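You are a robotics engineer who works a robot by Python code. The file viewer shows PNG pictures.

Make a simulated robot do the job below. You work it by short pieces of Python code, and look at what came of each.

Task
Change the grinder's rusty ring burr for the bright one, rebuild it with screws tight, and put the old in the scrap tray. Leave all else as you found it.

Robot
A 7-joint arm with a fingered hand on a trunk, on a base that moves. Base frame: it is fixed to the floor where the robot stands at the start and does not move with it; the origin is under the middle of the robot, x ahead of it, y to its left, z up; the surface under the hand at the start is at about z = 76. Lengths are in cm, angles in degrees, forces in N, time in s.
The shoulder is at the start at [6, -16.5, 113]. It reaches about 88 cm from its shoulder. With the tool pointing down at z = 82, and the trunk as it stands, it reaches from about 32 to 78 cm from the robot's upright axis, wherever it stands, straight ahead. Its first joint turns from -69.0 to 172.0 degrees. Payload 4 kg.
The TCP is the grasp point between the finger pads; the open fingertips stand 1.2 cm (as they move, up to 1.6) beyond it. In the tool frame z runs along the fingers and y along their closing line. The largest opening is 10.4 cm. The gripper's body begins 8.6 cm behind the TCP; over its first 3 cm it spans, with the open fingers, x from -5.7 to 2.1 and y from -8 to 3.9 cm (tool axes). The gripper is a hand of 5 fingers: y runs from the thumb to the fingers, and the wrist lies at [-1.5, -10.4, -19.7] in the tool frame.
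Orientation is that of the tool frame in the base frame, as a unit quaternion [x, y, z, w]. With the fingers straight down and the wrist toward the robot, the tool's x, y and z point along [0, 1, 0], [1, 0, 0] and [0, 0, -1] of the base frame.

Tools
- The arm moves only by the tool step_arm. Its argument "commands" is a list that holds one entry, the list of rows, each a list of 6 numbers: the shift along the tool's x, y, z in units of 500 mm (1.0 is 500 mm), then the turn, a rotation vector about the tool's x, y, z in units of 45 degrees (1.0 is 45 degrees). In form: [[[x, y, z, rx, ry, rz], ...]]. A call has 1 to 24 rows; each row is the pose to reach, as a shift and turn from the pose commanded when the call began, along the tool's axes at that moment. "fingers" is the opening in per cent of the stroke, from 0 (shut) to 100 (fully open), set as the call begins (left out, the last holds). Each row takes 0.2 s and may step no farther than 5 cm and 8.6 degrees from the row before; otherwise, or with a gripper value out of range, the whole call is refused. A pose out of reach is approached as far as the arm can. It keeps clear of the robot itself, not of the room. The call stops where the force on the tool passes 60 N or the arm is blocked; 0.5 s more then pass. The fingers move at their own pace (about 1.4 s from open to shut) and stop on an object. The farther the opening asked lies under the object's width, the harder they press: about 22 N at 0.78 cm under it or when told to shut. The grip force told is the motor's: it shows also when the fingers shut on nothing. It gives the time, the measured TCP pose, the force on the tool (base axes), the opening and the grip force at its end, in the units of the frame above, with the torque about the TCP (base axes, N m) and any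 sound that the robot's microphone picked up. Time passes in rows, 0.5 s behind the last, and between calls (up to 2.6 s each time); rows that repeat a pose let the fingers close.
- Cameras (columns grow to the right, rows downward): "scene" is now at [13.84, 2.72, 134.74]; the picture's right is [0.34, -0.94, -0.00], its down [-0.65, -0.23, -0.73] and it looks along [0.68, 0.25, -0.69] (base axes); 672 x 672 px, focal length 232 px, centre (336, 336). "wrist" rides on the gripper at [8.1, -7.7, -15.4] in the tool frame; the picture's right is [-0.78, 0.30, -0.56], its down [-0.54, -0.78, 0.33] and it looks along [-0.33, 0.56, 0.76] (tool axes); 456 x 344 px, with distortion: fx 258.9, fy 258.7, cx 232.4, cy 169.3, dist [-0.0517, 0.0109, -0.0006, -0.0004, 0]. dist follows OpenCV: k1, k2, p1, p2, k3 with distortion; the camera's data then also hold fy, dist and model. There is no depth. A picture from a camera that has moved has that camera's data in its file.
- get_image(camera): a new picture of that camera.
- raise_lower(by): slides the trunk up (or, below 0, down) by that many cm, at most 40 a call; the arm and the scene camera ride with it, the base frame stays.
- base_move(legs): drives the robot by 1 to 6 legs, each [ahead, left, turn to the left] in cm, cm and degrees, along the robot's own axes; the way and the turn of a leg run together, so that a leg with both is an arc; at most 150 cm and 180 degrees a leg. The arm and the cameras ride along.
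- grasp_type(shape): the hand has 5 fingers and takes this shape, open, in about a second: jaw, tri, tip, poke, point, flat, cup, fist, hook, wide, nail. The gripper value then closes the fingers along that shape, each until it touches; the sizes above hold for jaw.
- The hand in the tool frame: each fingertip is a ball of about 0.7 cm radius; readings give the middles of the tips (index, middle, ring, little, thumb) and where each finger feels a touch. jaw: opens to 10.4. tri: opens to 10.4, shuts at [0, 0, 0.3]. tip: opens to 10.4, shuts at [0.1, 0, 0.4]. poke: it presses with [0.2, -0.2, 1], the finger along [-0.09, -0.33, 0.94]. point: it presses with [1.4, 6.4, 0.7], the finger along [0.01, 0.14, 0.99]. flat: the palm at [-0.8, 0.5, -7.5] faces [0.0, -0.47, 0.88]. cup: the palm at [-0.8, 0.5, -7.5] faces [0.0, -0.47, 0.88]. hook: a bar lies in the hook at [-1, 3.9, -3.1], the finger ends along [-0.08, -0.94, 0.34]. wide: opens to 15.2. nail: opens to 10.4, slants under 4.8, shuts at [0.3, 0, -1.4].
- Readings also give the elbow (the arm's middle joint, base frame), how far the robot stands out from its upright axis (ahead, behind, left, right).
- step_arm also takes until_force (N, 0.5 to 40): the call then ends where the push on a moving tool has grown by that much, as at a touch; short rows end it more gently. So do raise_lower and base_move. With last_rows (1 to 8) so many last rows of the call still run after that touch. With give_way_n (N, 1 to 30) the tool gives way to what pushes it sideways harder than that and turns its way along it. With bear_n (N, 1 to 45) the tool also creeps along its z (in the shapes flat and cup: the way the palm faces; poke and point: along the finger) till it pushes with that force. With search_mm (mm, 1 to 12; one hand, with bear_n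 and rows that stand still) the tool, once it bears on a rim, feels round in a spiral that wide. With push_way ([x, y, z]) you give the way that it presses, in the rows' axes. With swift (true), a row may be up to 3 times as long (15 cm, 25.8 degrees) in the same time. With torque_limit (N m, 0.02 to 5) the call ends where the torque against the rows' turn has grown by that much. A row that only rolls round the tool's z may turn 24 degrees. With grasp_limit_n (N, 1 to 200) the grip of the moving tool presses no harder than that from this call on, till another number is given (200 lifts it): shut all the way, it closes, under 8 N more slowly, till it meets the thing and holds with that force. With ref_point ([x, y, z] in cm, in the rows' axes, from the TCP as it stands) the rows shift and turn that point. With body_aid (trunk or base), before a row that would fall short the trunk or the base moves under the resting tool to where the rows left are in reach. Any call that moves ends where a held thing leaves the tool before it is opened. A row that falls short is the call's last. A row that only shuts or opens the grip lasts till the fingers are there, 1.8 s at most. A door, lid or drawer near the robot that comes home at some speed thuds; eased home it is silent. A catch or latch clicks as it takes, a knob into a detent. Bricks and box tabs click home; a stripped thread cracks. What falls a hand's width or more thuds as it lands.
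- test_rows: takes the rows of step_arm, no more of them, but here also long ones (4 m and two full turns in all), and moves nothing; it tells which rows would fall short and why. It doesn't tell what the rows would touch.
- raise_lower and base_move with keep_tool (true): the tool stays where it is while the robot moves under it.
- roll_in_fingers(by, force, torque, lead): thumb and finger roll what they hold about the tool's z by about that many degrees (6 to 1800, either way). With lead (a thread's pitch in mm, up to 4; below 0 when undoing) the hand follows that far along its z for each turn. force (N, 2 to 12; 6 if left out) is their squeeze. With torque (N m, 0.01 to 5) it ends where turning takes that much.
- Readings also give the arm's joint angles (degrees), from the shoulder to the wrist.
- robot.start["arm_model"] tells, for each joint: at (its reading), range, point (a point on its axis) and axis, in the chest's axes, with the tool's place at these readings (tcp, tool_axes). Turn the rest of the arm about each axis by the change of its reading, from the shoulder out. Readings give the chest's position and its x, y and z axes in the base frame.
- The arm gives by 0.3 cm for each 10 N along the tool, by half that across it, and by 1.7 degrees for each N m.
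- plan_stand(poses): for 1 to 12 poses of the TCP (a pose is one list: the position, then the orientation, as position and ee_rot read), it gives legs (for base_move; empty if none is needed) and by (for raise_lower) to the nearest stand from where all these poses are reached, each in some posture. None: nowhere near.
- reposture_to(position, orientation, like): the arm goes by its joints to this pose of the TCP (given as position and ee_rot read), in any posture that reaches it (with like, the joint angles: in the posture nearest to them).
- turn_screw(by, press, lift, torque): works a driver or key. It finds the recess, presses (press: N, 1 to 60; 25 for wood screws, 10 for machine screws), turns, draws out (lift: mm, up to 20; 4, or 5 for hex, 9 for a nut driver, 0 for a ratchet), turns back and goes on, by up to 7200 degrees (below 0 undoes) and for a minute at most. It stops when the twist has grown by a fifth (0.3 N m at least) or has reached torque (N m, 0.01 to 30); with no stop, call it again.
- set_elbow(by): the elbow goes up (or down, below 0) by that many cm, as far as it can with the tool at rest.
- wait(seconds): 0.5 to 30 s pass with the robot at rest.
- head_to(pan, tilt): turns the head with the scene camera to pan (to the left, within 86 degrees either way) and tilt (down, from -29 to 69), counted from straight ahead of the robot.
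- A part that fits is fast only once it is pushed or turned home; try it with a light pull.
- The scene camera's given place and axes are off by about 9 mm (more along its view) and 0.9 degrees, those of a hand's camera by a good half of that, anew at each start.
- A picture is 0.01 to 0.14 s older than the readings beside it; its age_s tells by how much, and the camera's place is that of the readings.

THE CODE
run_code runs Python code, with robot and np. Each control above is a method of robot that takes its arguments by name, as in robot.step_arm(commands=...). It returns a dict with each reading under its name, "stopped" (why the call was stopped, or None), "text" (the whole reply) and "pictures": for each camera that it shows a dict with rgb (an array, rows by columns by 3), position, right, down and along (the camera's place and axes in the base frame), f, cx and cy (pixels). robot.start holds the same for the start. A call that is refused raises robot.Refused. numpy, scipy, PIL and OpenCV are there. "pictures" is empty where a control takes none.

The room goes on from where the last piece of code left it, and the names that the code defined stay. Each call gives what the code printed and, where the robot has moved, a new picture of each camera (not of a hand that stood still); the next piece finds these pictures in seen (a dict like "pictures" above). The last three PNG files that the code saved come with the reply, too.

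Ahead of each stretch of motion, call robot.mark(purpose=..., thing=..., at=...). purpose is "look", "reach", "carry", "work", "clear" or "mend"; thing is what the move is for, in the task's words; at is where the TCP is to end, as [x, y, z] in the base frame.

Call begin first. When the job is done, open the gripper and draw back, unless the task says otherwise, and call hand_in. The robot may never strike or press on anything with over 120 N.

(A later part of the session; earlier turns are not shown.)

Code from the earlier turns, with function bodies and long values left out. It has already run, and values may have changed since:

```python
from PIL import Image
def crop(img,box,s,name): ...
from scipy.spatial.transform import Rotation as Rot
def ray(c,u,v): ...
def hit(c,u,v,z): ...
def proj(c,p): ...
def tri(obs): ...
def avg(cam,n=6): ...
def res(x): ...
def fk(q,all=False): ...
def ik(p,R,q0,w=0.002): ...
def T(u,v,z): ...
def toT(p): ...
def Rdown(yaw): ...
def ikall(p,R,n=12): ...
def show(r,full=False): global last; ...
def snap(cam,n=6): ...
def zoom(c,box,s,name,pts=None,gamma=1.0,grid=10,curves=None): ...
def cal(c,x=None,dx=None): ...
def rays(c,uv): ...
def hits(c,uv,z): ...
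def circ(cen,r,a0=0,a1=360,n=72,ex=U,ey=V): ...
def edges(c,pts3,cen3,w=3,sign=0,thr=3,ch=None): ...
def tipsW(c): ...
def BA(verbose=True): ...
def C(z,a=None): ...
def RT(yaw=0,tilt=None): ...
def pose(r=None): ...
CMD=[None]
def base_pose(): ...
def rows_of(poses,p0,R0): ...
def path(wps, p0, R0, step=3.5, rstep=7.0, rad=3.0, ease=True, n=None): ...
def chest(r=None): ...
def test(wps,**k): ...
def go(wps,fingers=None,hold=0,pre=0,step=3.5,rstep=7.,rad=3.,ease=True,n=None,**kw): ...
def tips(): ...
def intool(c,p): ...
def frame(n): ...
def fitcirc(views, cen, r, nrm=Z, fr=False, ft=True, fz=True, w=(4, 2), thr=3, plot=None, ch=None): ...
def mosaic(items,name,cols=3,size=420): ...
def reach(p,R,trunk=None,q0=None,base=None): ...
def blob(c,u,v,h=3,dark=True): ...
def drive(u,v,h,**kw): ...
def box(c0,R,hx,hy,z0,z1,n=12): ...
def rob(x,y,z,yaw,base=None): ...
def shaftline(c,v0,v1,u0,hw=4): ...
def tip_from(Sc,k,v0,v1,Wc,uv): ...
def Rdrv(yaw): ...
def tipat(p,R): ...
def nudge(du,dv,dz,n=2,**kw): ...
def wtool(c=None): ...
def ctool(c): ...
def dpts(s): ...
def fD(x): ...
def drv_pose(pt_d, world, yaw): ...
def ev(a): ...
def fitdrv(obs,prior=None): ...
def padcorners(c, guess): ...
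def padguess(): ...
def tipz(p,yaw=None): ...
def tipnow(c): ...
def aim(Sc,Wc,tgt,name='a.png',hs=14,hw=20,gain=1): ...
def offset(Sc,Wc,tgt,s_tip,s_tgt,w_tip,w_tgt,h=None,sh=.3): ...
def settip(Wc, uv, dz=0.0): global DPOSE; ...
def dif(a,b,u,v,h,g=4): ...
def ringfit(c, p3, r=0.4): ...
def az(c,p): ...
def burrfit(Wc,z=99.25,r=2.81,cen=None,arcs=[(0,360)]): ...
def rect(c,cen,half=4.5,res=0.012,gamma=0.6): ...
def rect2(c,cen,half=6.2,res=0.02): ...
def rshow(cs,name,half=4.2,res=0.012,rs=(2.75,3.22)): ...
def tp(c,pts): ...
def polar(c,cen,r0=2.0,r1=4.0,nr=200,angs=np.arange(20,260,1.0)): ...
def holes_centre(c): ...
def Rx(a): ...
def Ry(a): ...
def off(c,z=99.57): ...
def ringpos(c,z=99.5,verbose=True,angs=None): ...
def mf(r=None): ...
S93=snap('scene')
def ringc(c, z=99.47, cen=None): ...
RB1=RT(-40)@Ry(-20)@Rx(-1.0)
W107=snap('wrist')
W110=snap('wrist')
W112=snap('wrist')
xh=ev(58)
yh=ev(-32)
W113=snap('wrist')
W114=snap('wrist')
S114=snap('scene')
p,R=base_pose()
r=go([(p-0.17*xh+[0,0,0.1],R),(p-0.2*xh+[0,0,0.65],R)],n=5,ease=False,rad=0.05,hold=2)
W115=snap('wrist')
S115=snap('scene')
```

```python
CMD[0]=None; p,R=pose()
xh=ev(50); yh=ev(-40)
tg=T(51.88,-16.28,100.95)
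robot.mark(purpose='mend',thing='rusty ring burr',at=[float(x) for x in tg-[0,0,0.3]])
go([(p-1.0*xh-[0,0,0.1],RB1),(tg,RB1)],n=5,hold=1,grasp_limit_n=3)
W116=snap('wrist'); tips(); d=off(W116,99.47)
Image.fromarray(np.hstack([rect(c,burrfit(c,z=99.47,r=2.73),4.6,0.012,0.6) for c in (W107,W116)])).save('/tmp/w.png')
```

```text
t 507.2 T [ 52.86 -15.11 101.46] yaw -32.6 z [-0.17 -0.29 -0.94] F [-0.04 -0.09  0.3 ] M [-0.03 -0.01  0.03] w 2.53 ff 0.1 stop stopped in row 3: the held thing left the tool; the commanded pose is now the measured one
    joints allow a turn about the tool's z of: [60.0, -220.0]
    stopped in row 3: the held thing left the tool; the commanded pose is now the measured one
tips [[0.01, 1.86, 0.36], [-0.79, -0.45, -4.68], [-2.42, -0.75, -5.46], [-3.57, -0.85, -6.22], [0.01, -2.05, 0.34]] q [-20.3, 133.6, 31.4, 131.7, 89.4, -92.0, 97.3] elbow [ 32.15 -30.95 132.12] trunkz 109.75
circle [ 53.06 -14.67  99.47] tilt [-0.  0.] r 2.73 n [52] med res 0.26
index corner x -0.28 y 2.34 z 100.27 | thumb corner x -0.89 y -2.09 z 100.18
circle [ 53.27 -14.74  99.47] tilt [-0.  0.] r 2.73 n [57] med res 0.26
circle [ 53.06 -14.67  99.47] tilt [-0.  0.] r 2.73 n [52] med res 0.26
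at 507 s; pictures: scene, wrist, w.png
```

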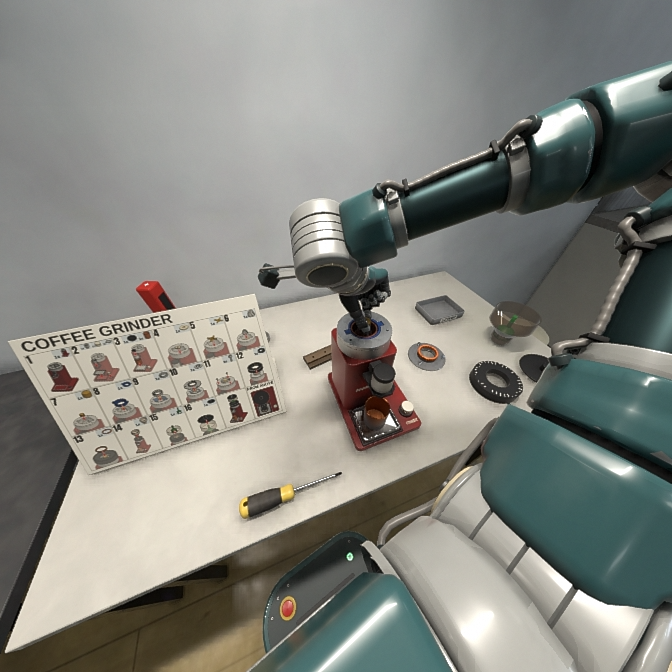

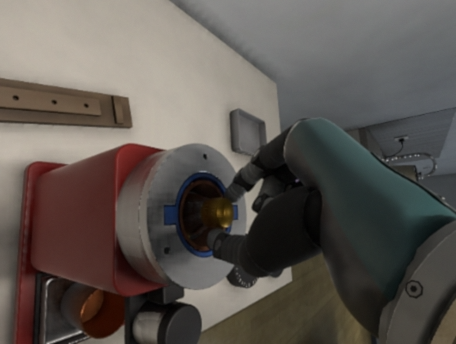

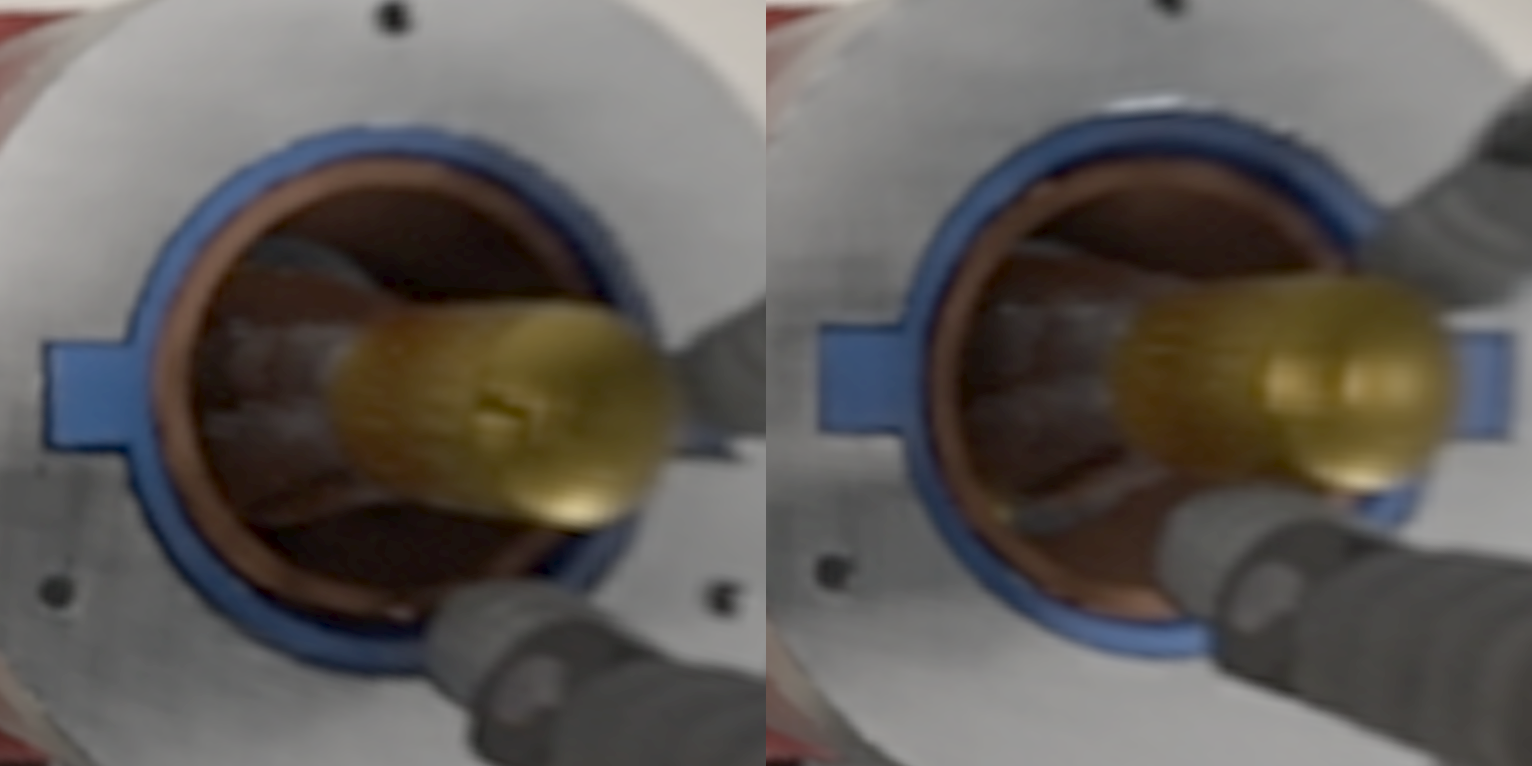

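```python
CMD[0]=None; p,R=pose()
go([(p-0.8*xh-[0,0,0.1],RB1),(tg,RB1)],n=4,hold=1,fingers=23)
W116=snap('wrist'); tips(); d=off(W116,99.47)
```

```text
t 508.4 T [ 51.95 -16.16 101.05] yaw -39.5 z [-0.21 -0.27 -0.94] F [ 0.72 -0.34 -0.7 ] M [ 0.   -0.02 -0.02] w 2.54 ff 0.0 stop None
    joints allow a turn about the tool's z of: [70.0, -230.0]
tips [[0.01, 1.86, 0.36], [-0.79, -0.45, -4.68], [-2.42, -0.75, -5.46], [-3.57, -0.85, -6.22], [0.01, -2.05, 0.34]] q [-20.1, 133.9, 29.7, 131.7, 91.4, -94.2, 102.5] elbow [ 32.11 -30.65 131.98] trunkz 109.75
circle [ 52.88 -14.85  99.47] tilt [-0.  0.] r 2.73 n [50] med res 0.35
index corner x -1.69 y 2.35 z 99.87 | thumb corner x -1.76 y -2.13 z 99.76
at 508 s; pictures: scene, wrist
```

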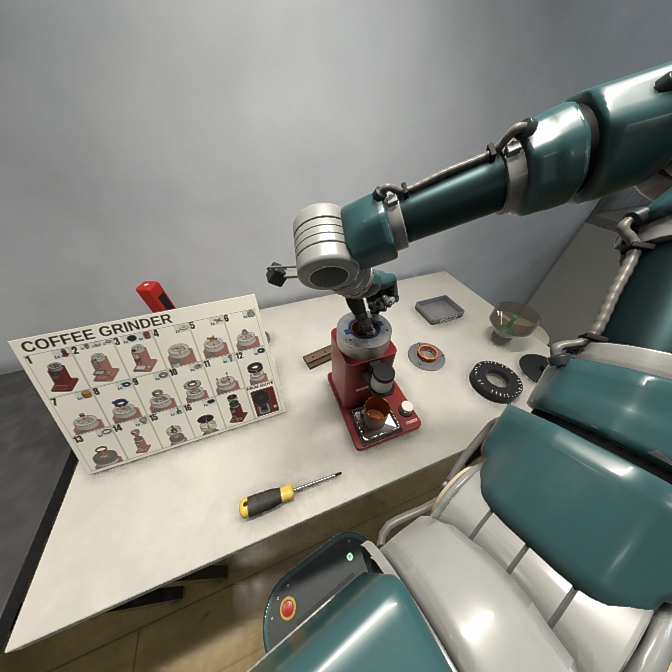

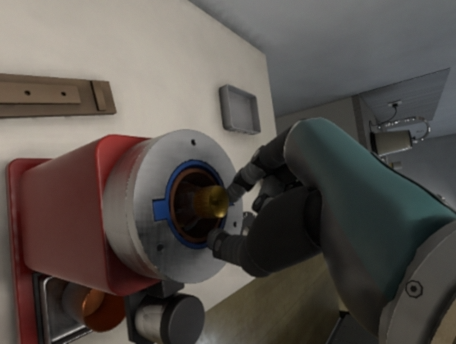

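```python
p,R=base_pose()
pw=[float(x) for x in R.T@np.array([0,0,-1.])]
robot.mark(purpose='reach',thing='rusty ring burr',at=[float(x) for x in p+1.8*xh-[0,0,0.55]])
go([(p-[0,0,0.25]-0.25*xh-0.1*yh,R)],n=2)
go([],hold=4,bear_n=5,push_way=pw); tips()
p,R=pose()
r=go([(p+2.1*xh,R)],n=13,ease=False,hold=2,bear_n=5,push_way=pw); mf(r)
W117=snap('wrist'); tips(); d=off(W117,99.47)
Image.fromarray(np.hstack([rect(c,burrfit(c,z=99.47,r=2.73),4.6,0.012,0.6) for c in (W110,W117)])).save('/tmp/w.png')
```

```text
t 509.2 T [ 51.64 -16.28 100.83] yaw -39.5 z [-0.2  -0.28 -0.94] F [0.74 0.87 4.1 ] M [ 0.01 -0.05  0.02] w 2.57 ff 0.0 stop None
    touch: [[0.25, 2.09, 1.18], -, -, -, [0.39, -2.32, 1.18]]
    joints allow a turn about the tool's z of: [70.0, -240.0]
t 510.5 T [ 51.64 -16.32 100.86] yaw -39.5 z [-0.2  -0.28 -0.94] F [0.79 0.73 4.4 ] M [-0.01 -0.    0.05] w 2.18 ff 0.1 stop None
    mean force: [-0.08, 0.82, 4.26]
    touch: [[0.36, 2.04, 1.2], -, -, -, [0.33, -2.35, 1.29]]
    joints allow a turn about the tool's z of: [70.0, -240.0]
tips [[-0.02, 1.78, 0.39], [-0.79, -0.45, -4.68], [-2.42, -0.75, -5.46], [-3.57, -0.85, -6.22], [0.01, -2.05, 0.34]] q [-19.9, 133.5, 29.3, 132.3, 90.9, -94.2, 102.8] elbow [ 31.72 -31.3  131.48] trunkz 109.83
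t 514.2 T [ 52.93 -14.76 100.59] yaw -39.7 z [-0.21 -0.28 -0.94] F [-3.33 -5.4   3.6 ] M [-0.07  0.01  0.02] w 2.54 ff 2.5 stop None
    mean force: [-0.77, -9.33, 4.39]
    touch: [[-0.15, 2.52, 1.27], -, -, -, [-0.09, -2.6, 1.2]]
    joints allow a turn about the tool's z of: [60.0, -230.0]
mean force x -9.2 y 1.6 z 4.4
tips [[-0.09, 2.39, 0.47], [-0.82, -0.26, -5.37], [-2.45, -0.55, -6.03], [-3.58, -0.63, -6.72], [-0.4, -2.29, 0.3]] q [-23.8, 137.3, 31.3, 129.4, 92.2, -92.8, 104.1] elbow [ 33.64 -28.75 132.64] trunkz 109.78
circle [ 53.15 -14.79  99.47] tilt [-0.  0.] r 2.73 n [41] med res 0.21
index corner x -0.34 y 2.56 z 99.36 | thumb corner x -0.64 y -2.69 z 99.47
circle [ 53.18 -14.83  99.47] tilt [-0.  0.] r 2.73 n [42] med res 0.13
circle [ 53.15 -14.79  99.47] tilt [-0.  0.] r 2.73 n [41] med res 0.21
at 514 s; pictures: scene, wrist, w.png
```

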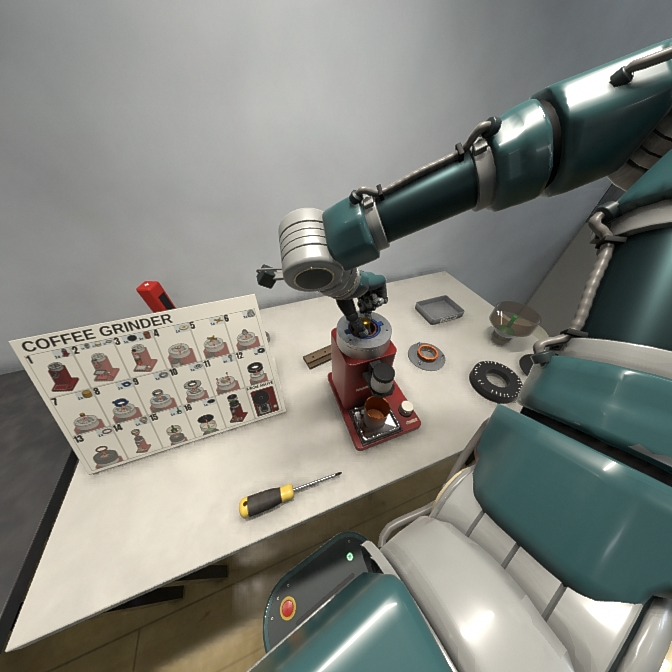

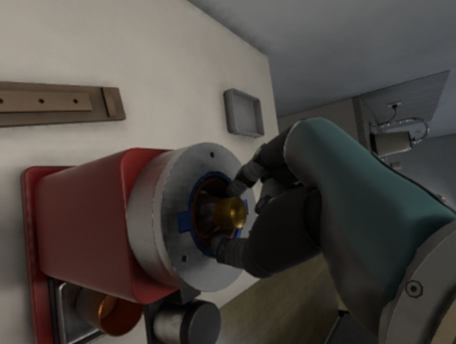

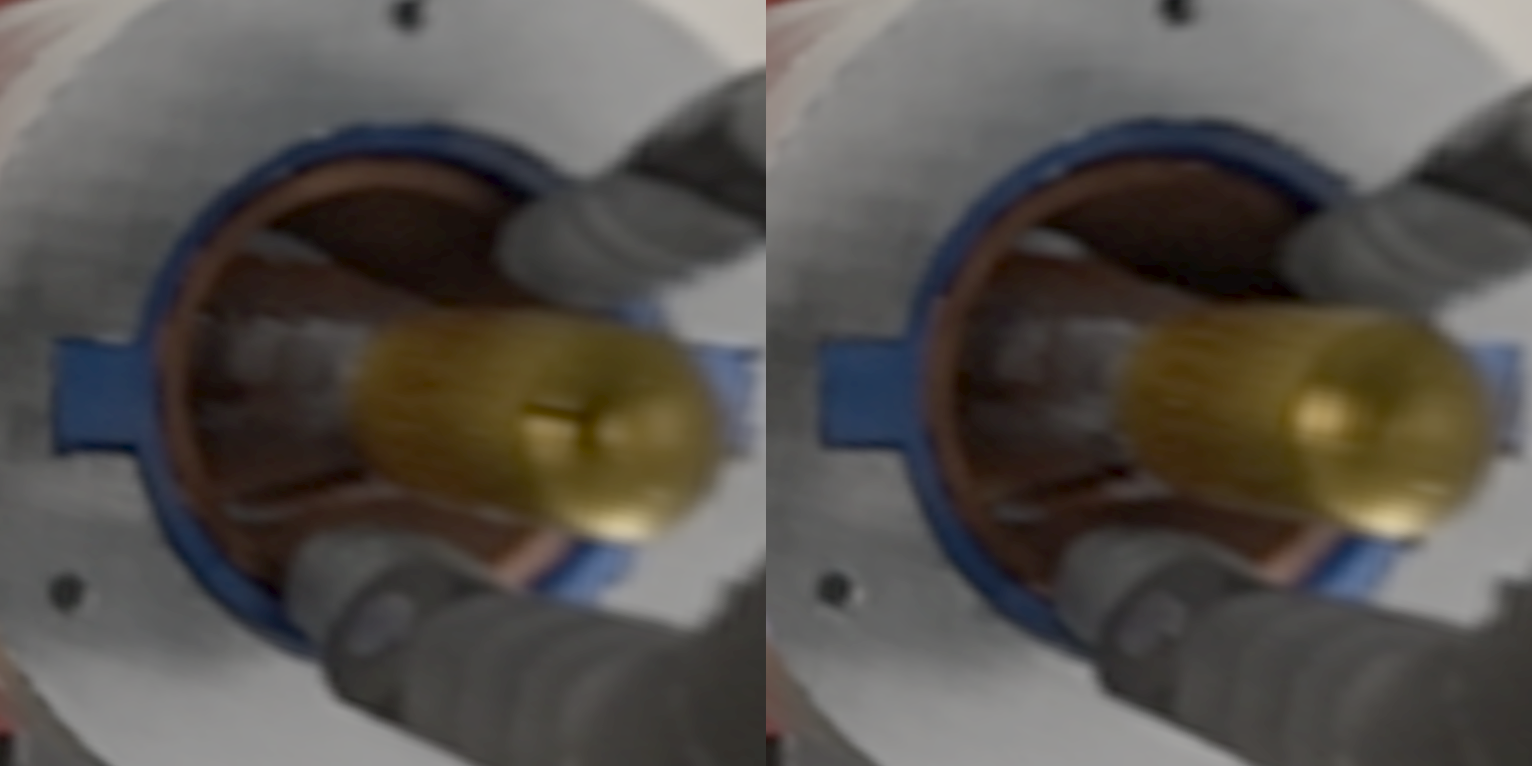

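```python
p,R=pose(); CMD[0]=None
ct=p+R@np.array([-0.25,-2.7,1.1]); Rz=Rot.from_euler('z',9,degrees=True).as_matrix()
p1=p+0.4*xh
p2=ct+Rz@(p-ct)+0.4*xh; R2=Rz@R
r=go([(p1,R),(p2,R2)],n=10,rad=0.01,ease=False,hold=2,bear_n=5.5,push_way=pw,rstep=30)
xh=ev(59); yh=ev(-31); mf(r)
W118=snap('wrist'); tips(); d=off(W118,99.47)
Image.fromarray(np.hstack([rect(c,burrfit(c,z=99.47,r=2.73),4.6,0.012,0.6) for c in (W112,W118)])).save('/tmp/w.png')
```

```text
t 516.9 T [ 53.3  -14.19 100.45] yaw -30.8 z [-0.16 -0.31 -0.94] F [-3.46 -9.2   6.  ] M [-0.13  0.02 -0.04] w 2.75 ff 2.8 stop None
    mean force: [0.51, -9.22, 5.6]
    touch: [[0.21, 2.89, 1.06], -, -, -, [-0.25, -2.72, 1.01]]
    joints allow a turn about the tool's z of: [60.0, -220.0]
mean force x -9.1 y 1.4 z 5.6
tips [[-0.13, 2.52, 0.39], [-0.82, -0.26, -5.37], [-2.45, -0.55, -6.03], [-3.58, -0.63, -6.72], [-0.63, -2.33, 0.28]] q [-22.8, 135.9, 31.7, 132.0, 88.1, -89.8, 98.7] elbow [ 33.08 -29.79 132.32] trunkz 109.79
circle [ 53.1  -14.84  99.47] tilt [-0.  0.] r 2.73 n [44] med res 0.16
index corner x 0.43 y 2.71 z 99.31 | thumb corner x -0.07 y -2.71 z 99.42
circle [ 53.21 -14.71  99.47] tilt [0. 0.] r 2.73 n [45] med res 0.12
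circle [ 53.1  -14.84  99.47] tilt [-0.  0.] r 2.73 n [44] med res 0.16
at 517 s; pictures: scene, wrist, w.png
```

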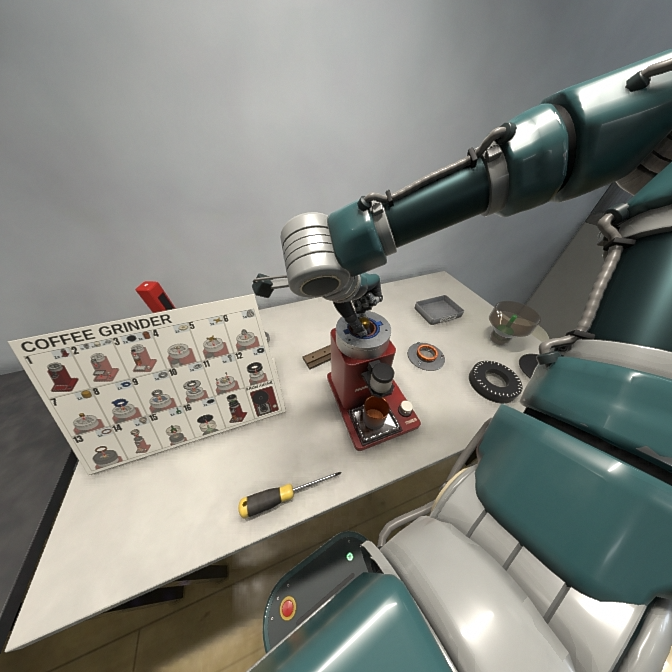

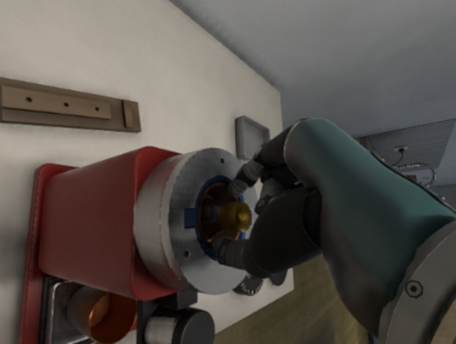

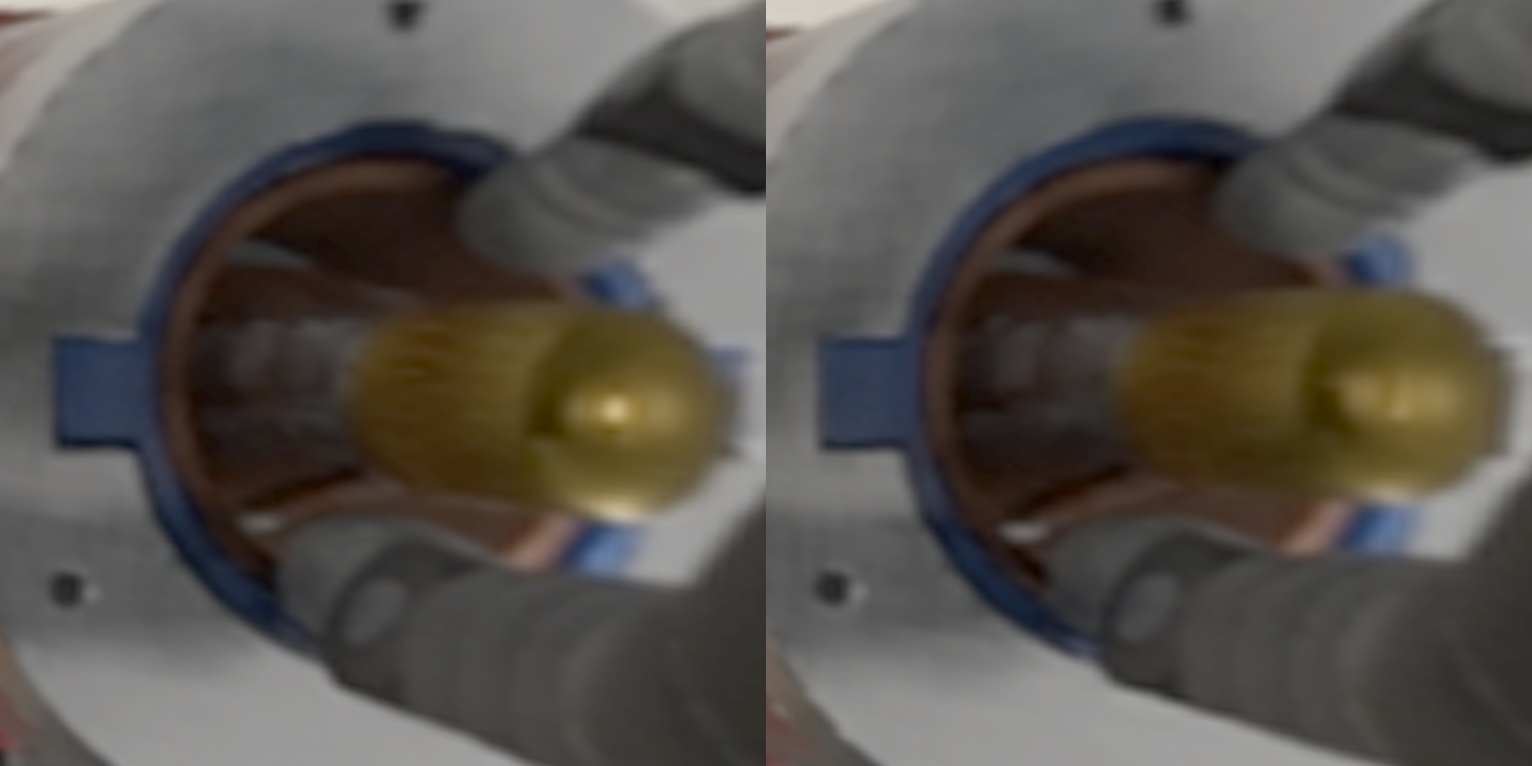

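```python
p,R=pose(); CMD[0]=None
ct=p+R@np.array([-0.3,-2.7,1.1]); Rz=Rot.from_euler('z',5,degrees=True).as_matrix()
p2=ct+Rz@(p-ct)-0.08*yh*(-1); R2=Rz@R
r=go([(p2,R2)],n=4,ease=False,hold=2,bear_n=5.5,push_way=pw)
xh=ev(64); yh=ev(-26); mf(r)
W119=snap('wrist'); tips(); d=off(W119,99.47)
p,R=pose(); CMD[0]=None
ci=p+R@np.array([0.1,2.65,1.15]); Rz=Rot.from_euler('z',2,degrees=True).as_matrix()
p2=ci+Rz@(p-ci)-0.6*xh; R2=Rz@R
r=go([(p2,R2)],n=3,ease=False,hold=2)
xh=ev(66); yh=ev(-24); mf(r)
W120=snap('wrist'); tips(); d=off(W120,99.47)
Image.fromarray(np.hstack([rect(c,burrfit(c,z=99.47,r=2.73),4.6,0.015,0.6) for c in (W113,W119,W120)])).save('/tmp/w.png')
```

```text
t 518.3 T [ 53.28 -14.19 100.48] yaw -26.4 z [-0.14 -0.32 -0.94] F [ -5.67 -10.59   3.  ] M [-0.1   0.05 -0.18] w 2.76 ff 3.5 stop None
    mean force: [-0.56, -11.99, 6.22]
    touch: [[0.15, 2.87, 1.18], -, -, -, [-0.24, -2.69, 1.2]]
    joints allow a turn about the tool's z of: [60.0, -220.0]
mean force x -12.0 y -0.4 z 6.2
tips [[-0.13, 2.52, 0.39], [-0.82, -0.26, -5.37], [-2.45, -0.55, -6.03], [-3.58, -0.63, -6.72], [-0.52, -2.41, 0.3]] q [-21.8, 134.5, 31.4, 133.3, 86.1, -88.5, 95.3] elbow [ 32.83 -30.47 132.23] trunkz 109.76
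circle [ 53.24 -14.7   99.47] tilt [-0.  0.] r 2.73 n [47] med res 0.16
index corner x 0.21 y 2.69 z 99.34 | thumb corner x -0.13 y -2.82 z 99.40
t 519.4 T [ 53.16 -14.39 100.49] yaw -24.0 z [-0.13 -0.32 -0.94] F [-2.7  -3.37  5.7 ] M [-0.01  0.06 -0.09] w 2.81 ff 2.8 stop None
    mean force: [-0.35, -4.25, 5.75]
    touch: [[0.25, 2.77, 1.16], -, -, -, [0.0, -2.68, 1.2]]
    joints allow a turn about the tool's z of: [70.0, -220.0]
mean force x -4.2 y -0.4 z 5.8
tips [[-0.13, 2.52, 0.39], [-0.82, -0.26, -5.37], [-2.45, -0.55, -6.03], [-3.58, -0.63, -6.72], [-0.31, -2.44, 0.42]] q [-20.1, 132.3, 30.6, 134.6, 84.5, -87.7, 92.9] elbow [ 32.12 -31.29 131.86] trunkz 109.83
circle [ 53.22 -14.69  99.47] tilt [-0.  0.] r 2.73 n [44] med res 0.21
index corner x 0.01 y 2.70 z 99.34 | thumb corner x -0.22 y -2.82 z 99.23
circle [ 53.19 -14.65  99.47] tilt [-0.  0.] r 2.73 n [47] med res 0.17
circle [ 53.24 -14.7   99.47] tilt [-0.  0.] r 2.73 n [47] med res 0.16
circle [ 53.22 -14.69  99.47] tilt [-0.  0.] r 2.73 n [44] med res 0.21
at 519 s; pictures: scene, wrist, w.png
```

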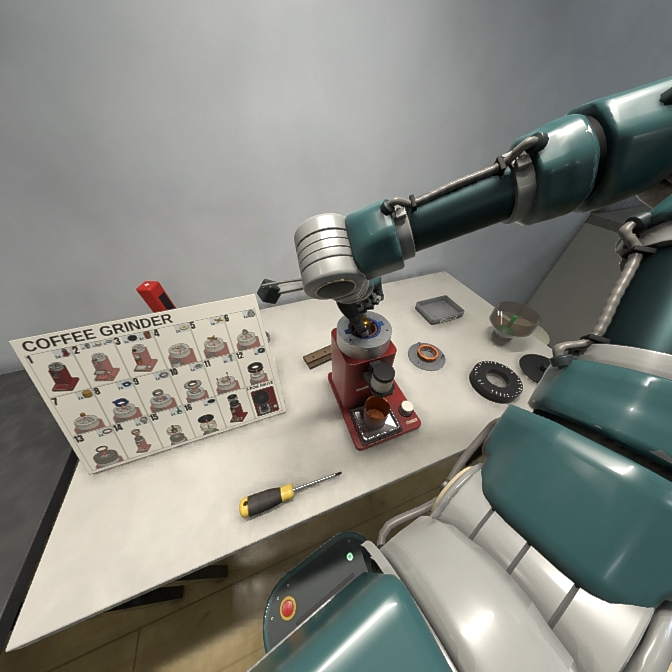

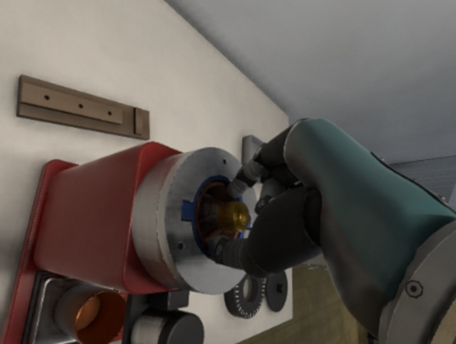

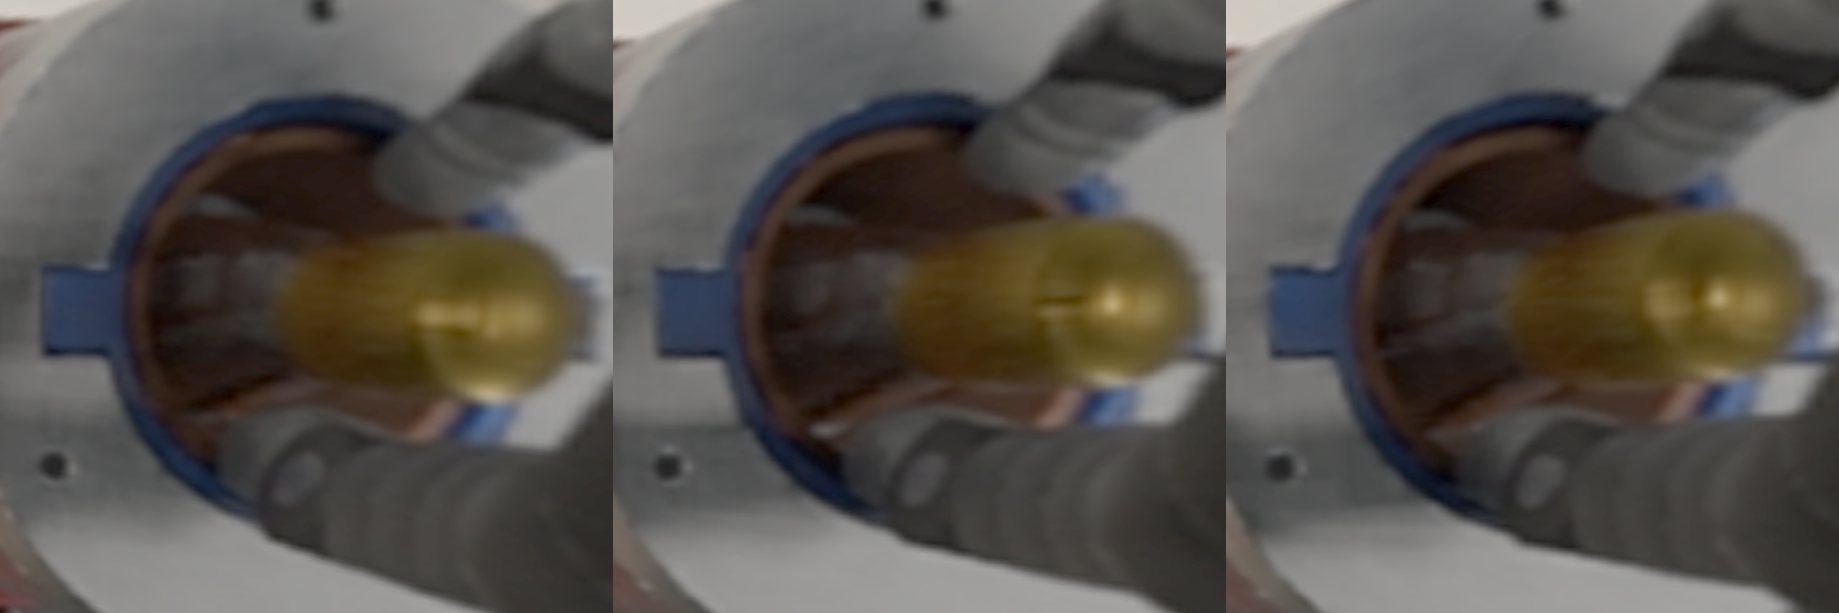

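```python
p,R=pose(); CMD[0]=None
piv=np.array([0.15,0,1.18]); R2=R@Ry(-17)
# turn about the horizontal pinch line
cp=p+R@piv; p2=cp-R2@piv
test([(p2,R2)])
pw=[float(x) for x in R.T@np.array([0,0,-1.])]
robot.mark(purpose='reach',thing='rusty ring burr',at=[float(x) for x in p2])
r=go([(p2,R2)],n=8,hold=2,bear_n=6,push_way=pw); mf(r)
W121=snap('wrist'); S121=snap('scene'); tips()
mosaic([(W120,214,215,55),(W121,214,215,55)],'/tmp/w.png',cols=2,size=900)
mosaic([(S114,364,327,35),(S121,364,327,35)],'/tmp/s.png',cols=2,size=700)
```

```text
5 every row is in reach
fingertips at the last pose, as now bent (base frame): [[56.8, 9.8, 100.0], [53.8, 12.6, 104.9], [53.5, 11.6, 106.5], [53.4, 11.2, 107.7], [51.9, 9.5, 100.0]]
t 521.6 T [ 53.29 -14.24 100.34] yaw -23.7 z [-0.23 -0.56 -0.8 ] F [ 0.19 -2.41  7.  ] M [-0.05  0.01  0.  ] w 2.84 ff 3.1 stop None
    mean force: [0.85, -2.27, 6.66]
    touch: [[0.19, 2.68, 1.09], -, -, -, [0.02, -2.92, 1.08]]
    joints allow a turn about the tool's z of: [20.0, -180.0]
mean force x -2.3 y 0.8 z 6.7
tips [[-0.06, 2.38, 0.41], [-0.82, -0.26, -5.37], [-2.45, -0.55, -6.03], [-3.58, -0.63, -6.72], [-0.31, -2.44, 0.42]] q [-28.3, 146.4, 32.1, 129.8, 88.6, -93.1, 91.1] elbow [ 36.18 -23.93 134.53] trunkz 109.77
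at 522 s; pictures: scene, wrist, w.png, s.png
```

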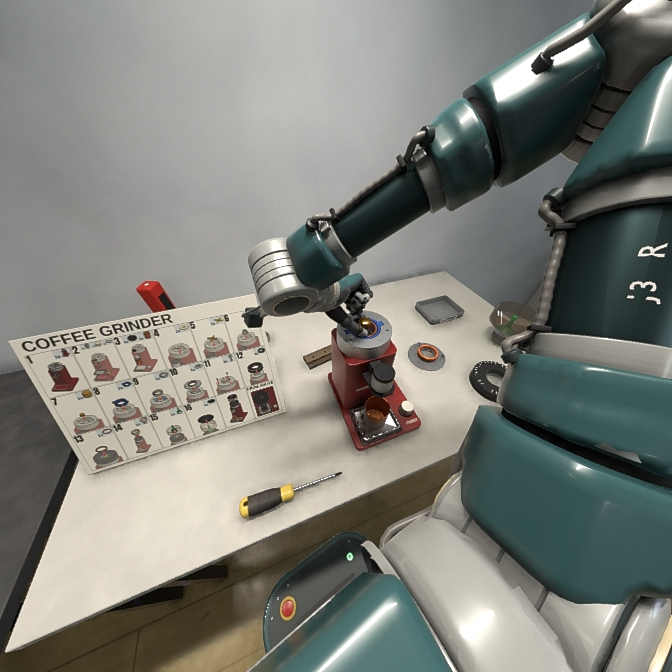

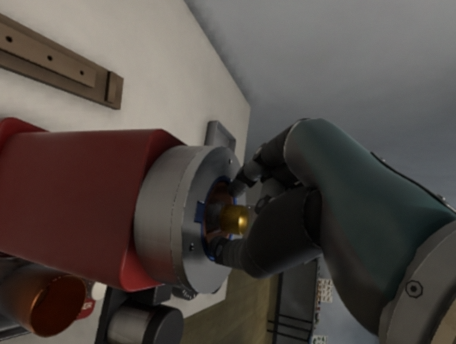

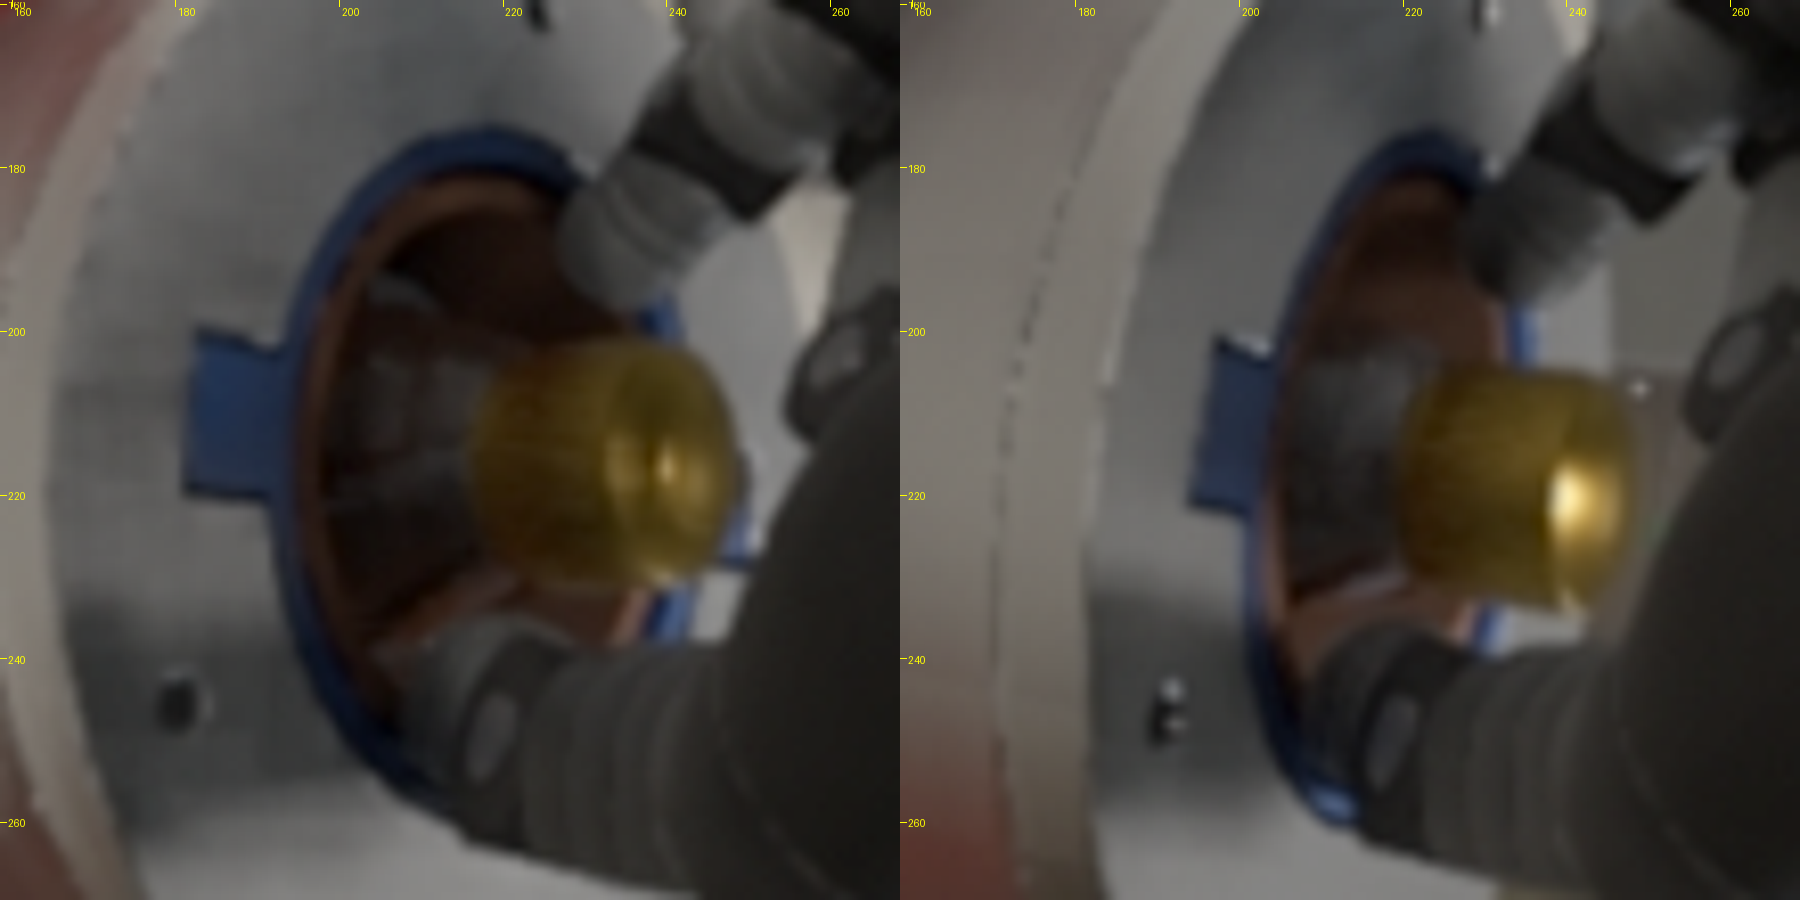

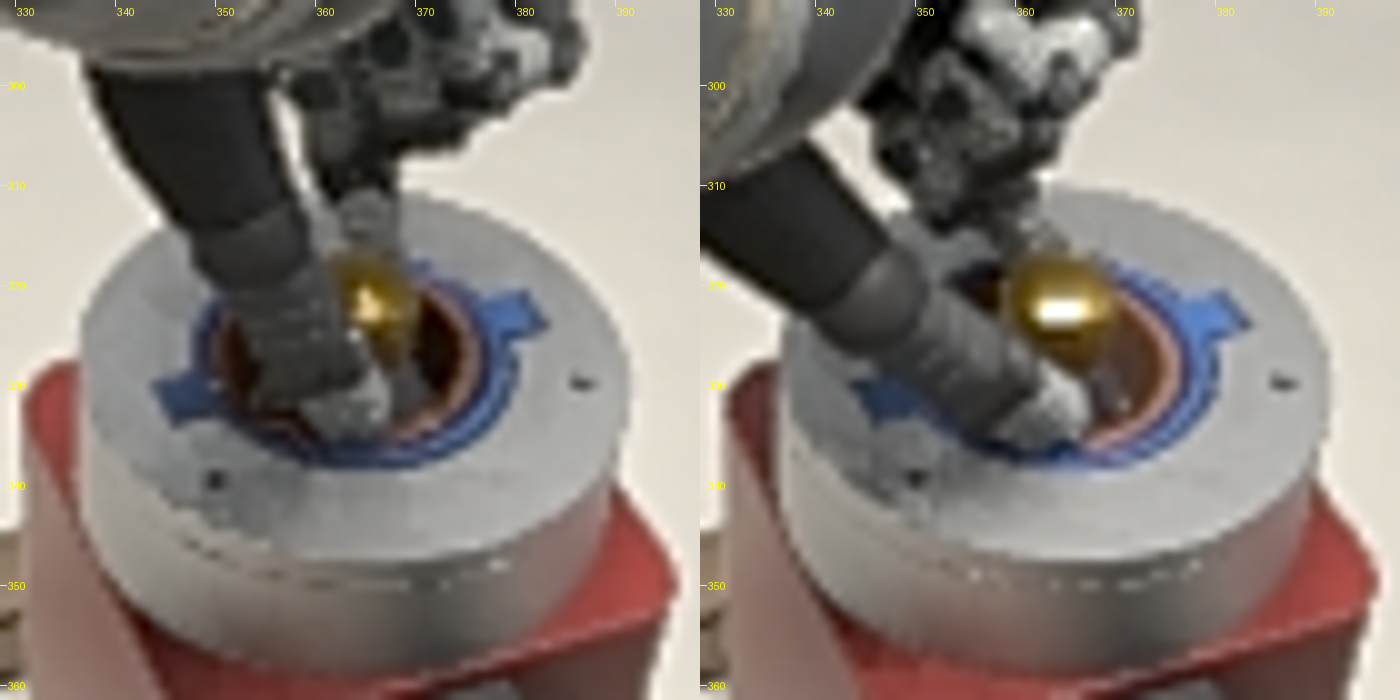

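```python
p,R=pose(); CMD[0]=None
pw=[float(x) for x in R.T@np.array([0,0,-1.])]
r=go([],hold=6,bear_n=15,push_way=pw); mf(r)
r=go([],hold=3,grasp_limit_n=6); mf(r); tips()
p,R=pose(); CMD[0]=None
r=go([(p-0.3*xh+[0,0,0.5],R)],n=3,ease=False,hold=2); mf(r); tips()
```

```text
t 523.0 T [ 53.29 -14.22 100.3 ] yaw -24.0 z [-0.23 -0.56 -0.8 ] F [-2.95 -2.26 14.6 ] M [-0.12 -0.03 -0.12] w 2.84 ff 3.5 stop None
    mean force: [-0.16, -3.33, 13.93]
    touch: [[0.21, 2.79, 1.12], -, -, -, [-0.12, -2.8, 1.09]]
    joints allow a turn about the tool's z of: [20.0, -190.0]
mean force x -3.3 y -0.2 z 13.9
t 523.7 T [ 53.3 -14.2 100.3] yaw -24.0 z [-0.22 -0.56 -0.8 ] F [-2.64 -1.85 14.  ] M [-0.17 -0.03 -0.16] w 2.63 ff 6.4 stop None
    mean force: [-0.94, -3.05, 15.13]
    touch: [[0.23, 2.72, 1.1], -, -, -, [-0.1, -2.84, 1.16]]
    joints allow a turn about the tool's z of: [20.0, -190.0]
mean force x -3.0 y -1.0 z 15.1
tips [[-0.09, 2.35, 0.51], [-0.78, -0.24, -5.79], [-2.51, -0.44, -6.34], [-3.76, -0.55, -6.87], [-0.37, -2.34, 0.28]] q [-28.6, 146.7, 32.1, 129.7, 88.4, -93.1, 91.5] elbow [ 36.57 -24.02 134.45] trunkz 109.73
t 525.1 T [ 53.25 -14.42 100.47] yaw -23.7 z [-0.23 -0.56 -0.8 ] F [1.56 0.03 2.  ] M [ 0.01 -0.    0.02] w 2.56 ff 4.4 stop None
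    mean force: [0.2, 0.58, 3.09]
    touch: [[0.17, 2.58, 1.15], -, -, -, [0.2, -2.74, 1.25]]
    joints allow a turn about the tool's z of: [30.0, -180.0]
mean force x 0.6 y 0.2 z 3.1
tips [[-0.09, 2.35, 0.51], [-0.79, -0.17, -5.71], [-2.51, -0.44, -6.34], [-3.76, -0.55, -6.87], [-0.14, -2.3, 0.45]] q [-31.0, 142.0, 36.4, 130.2, 86.6, -98.1, 90.6] elbow [ 36.99 -26.13 132.26] trunkz 109.85
at 525 s; pictures: scene, wrist
```

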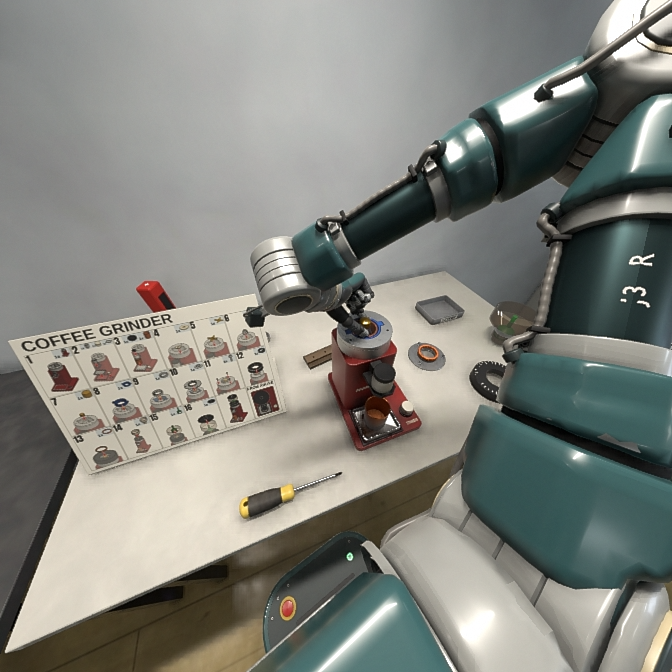

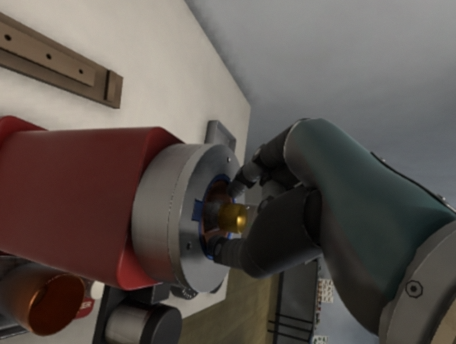

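```python
p,R=base_pose()
robot.mark(purpose='carry',thing='rusty ring burr',at=[float(x) for x in p+[0,0,5]])
r=go([(p-0.2*xh+[0,0,0.18],R),(p-0.25*xh+[0,0,0.55],R)],n=5,rad=0.01,ease=False,hold=2); mf(r)
W122=snap('wrist'); S122=snap('scene'); tips()
mosaic([(W121,214,215,55),(W122,214,215,55)],'/tmp/w.png',cols=2,size=900)
mosaic([(S121,364,327,35),(S122,364,327,35)],'/tmp/s.png',cols=2,size=700)
```

```text
t 526.7 T [ 52.95 -14.59 100.76] yaw -23.6 z [-0.23 -0.56 -0.8 ] F [ 0.06 -0.8  -0.5 ] M [-0.03 -0.01 -0.01] w 2.24 ff 0.1 stop stopped in row 6: the held thing left the tool; the commanded pose is now the measured one
    joints allow a turn about the tool's z of: [30.0, -180.0]
    stopped in row 6: the held thing left the tool; the commanded pose is now the measured one
tips [[-0.01, 1.94, 0.38], [-0.84, -0.43, -4.77], [-2.43, -0.69, -5.55], [-3.67, -0.79, -6.19], [0.04, -2.0, 0.24]] q [-30.1, 141.5, 36.2, 130.4, 86.8, -98.3, 89.9] elbow [ 36.43 -26.31 132.47] trunkz 109.85
at 527 s; pictures: scene, wrist, w.png, s.png
```

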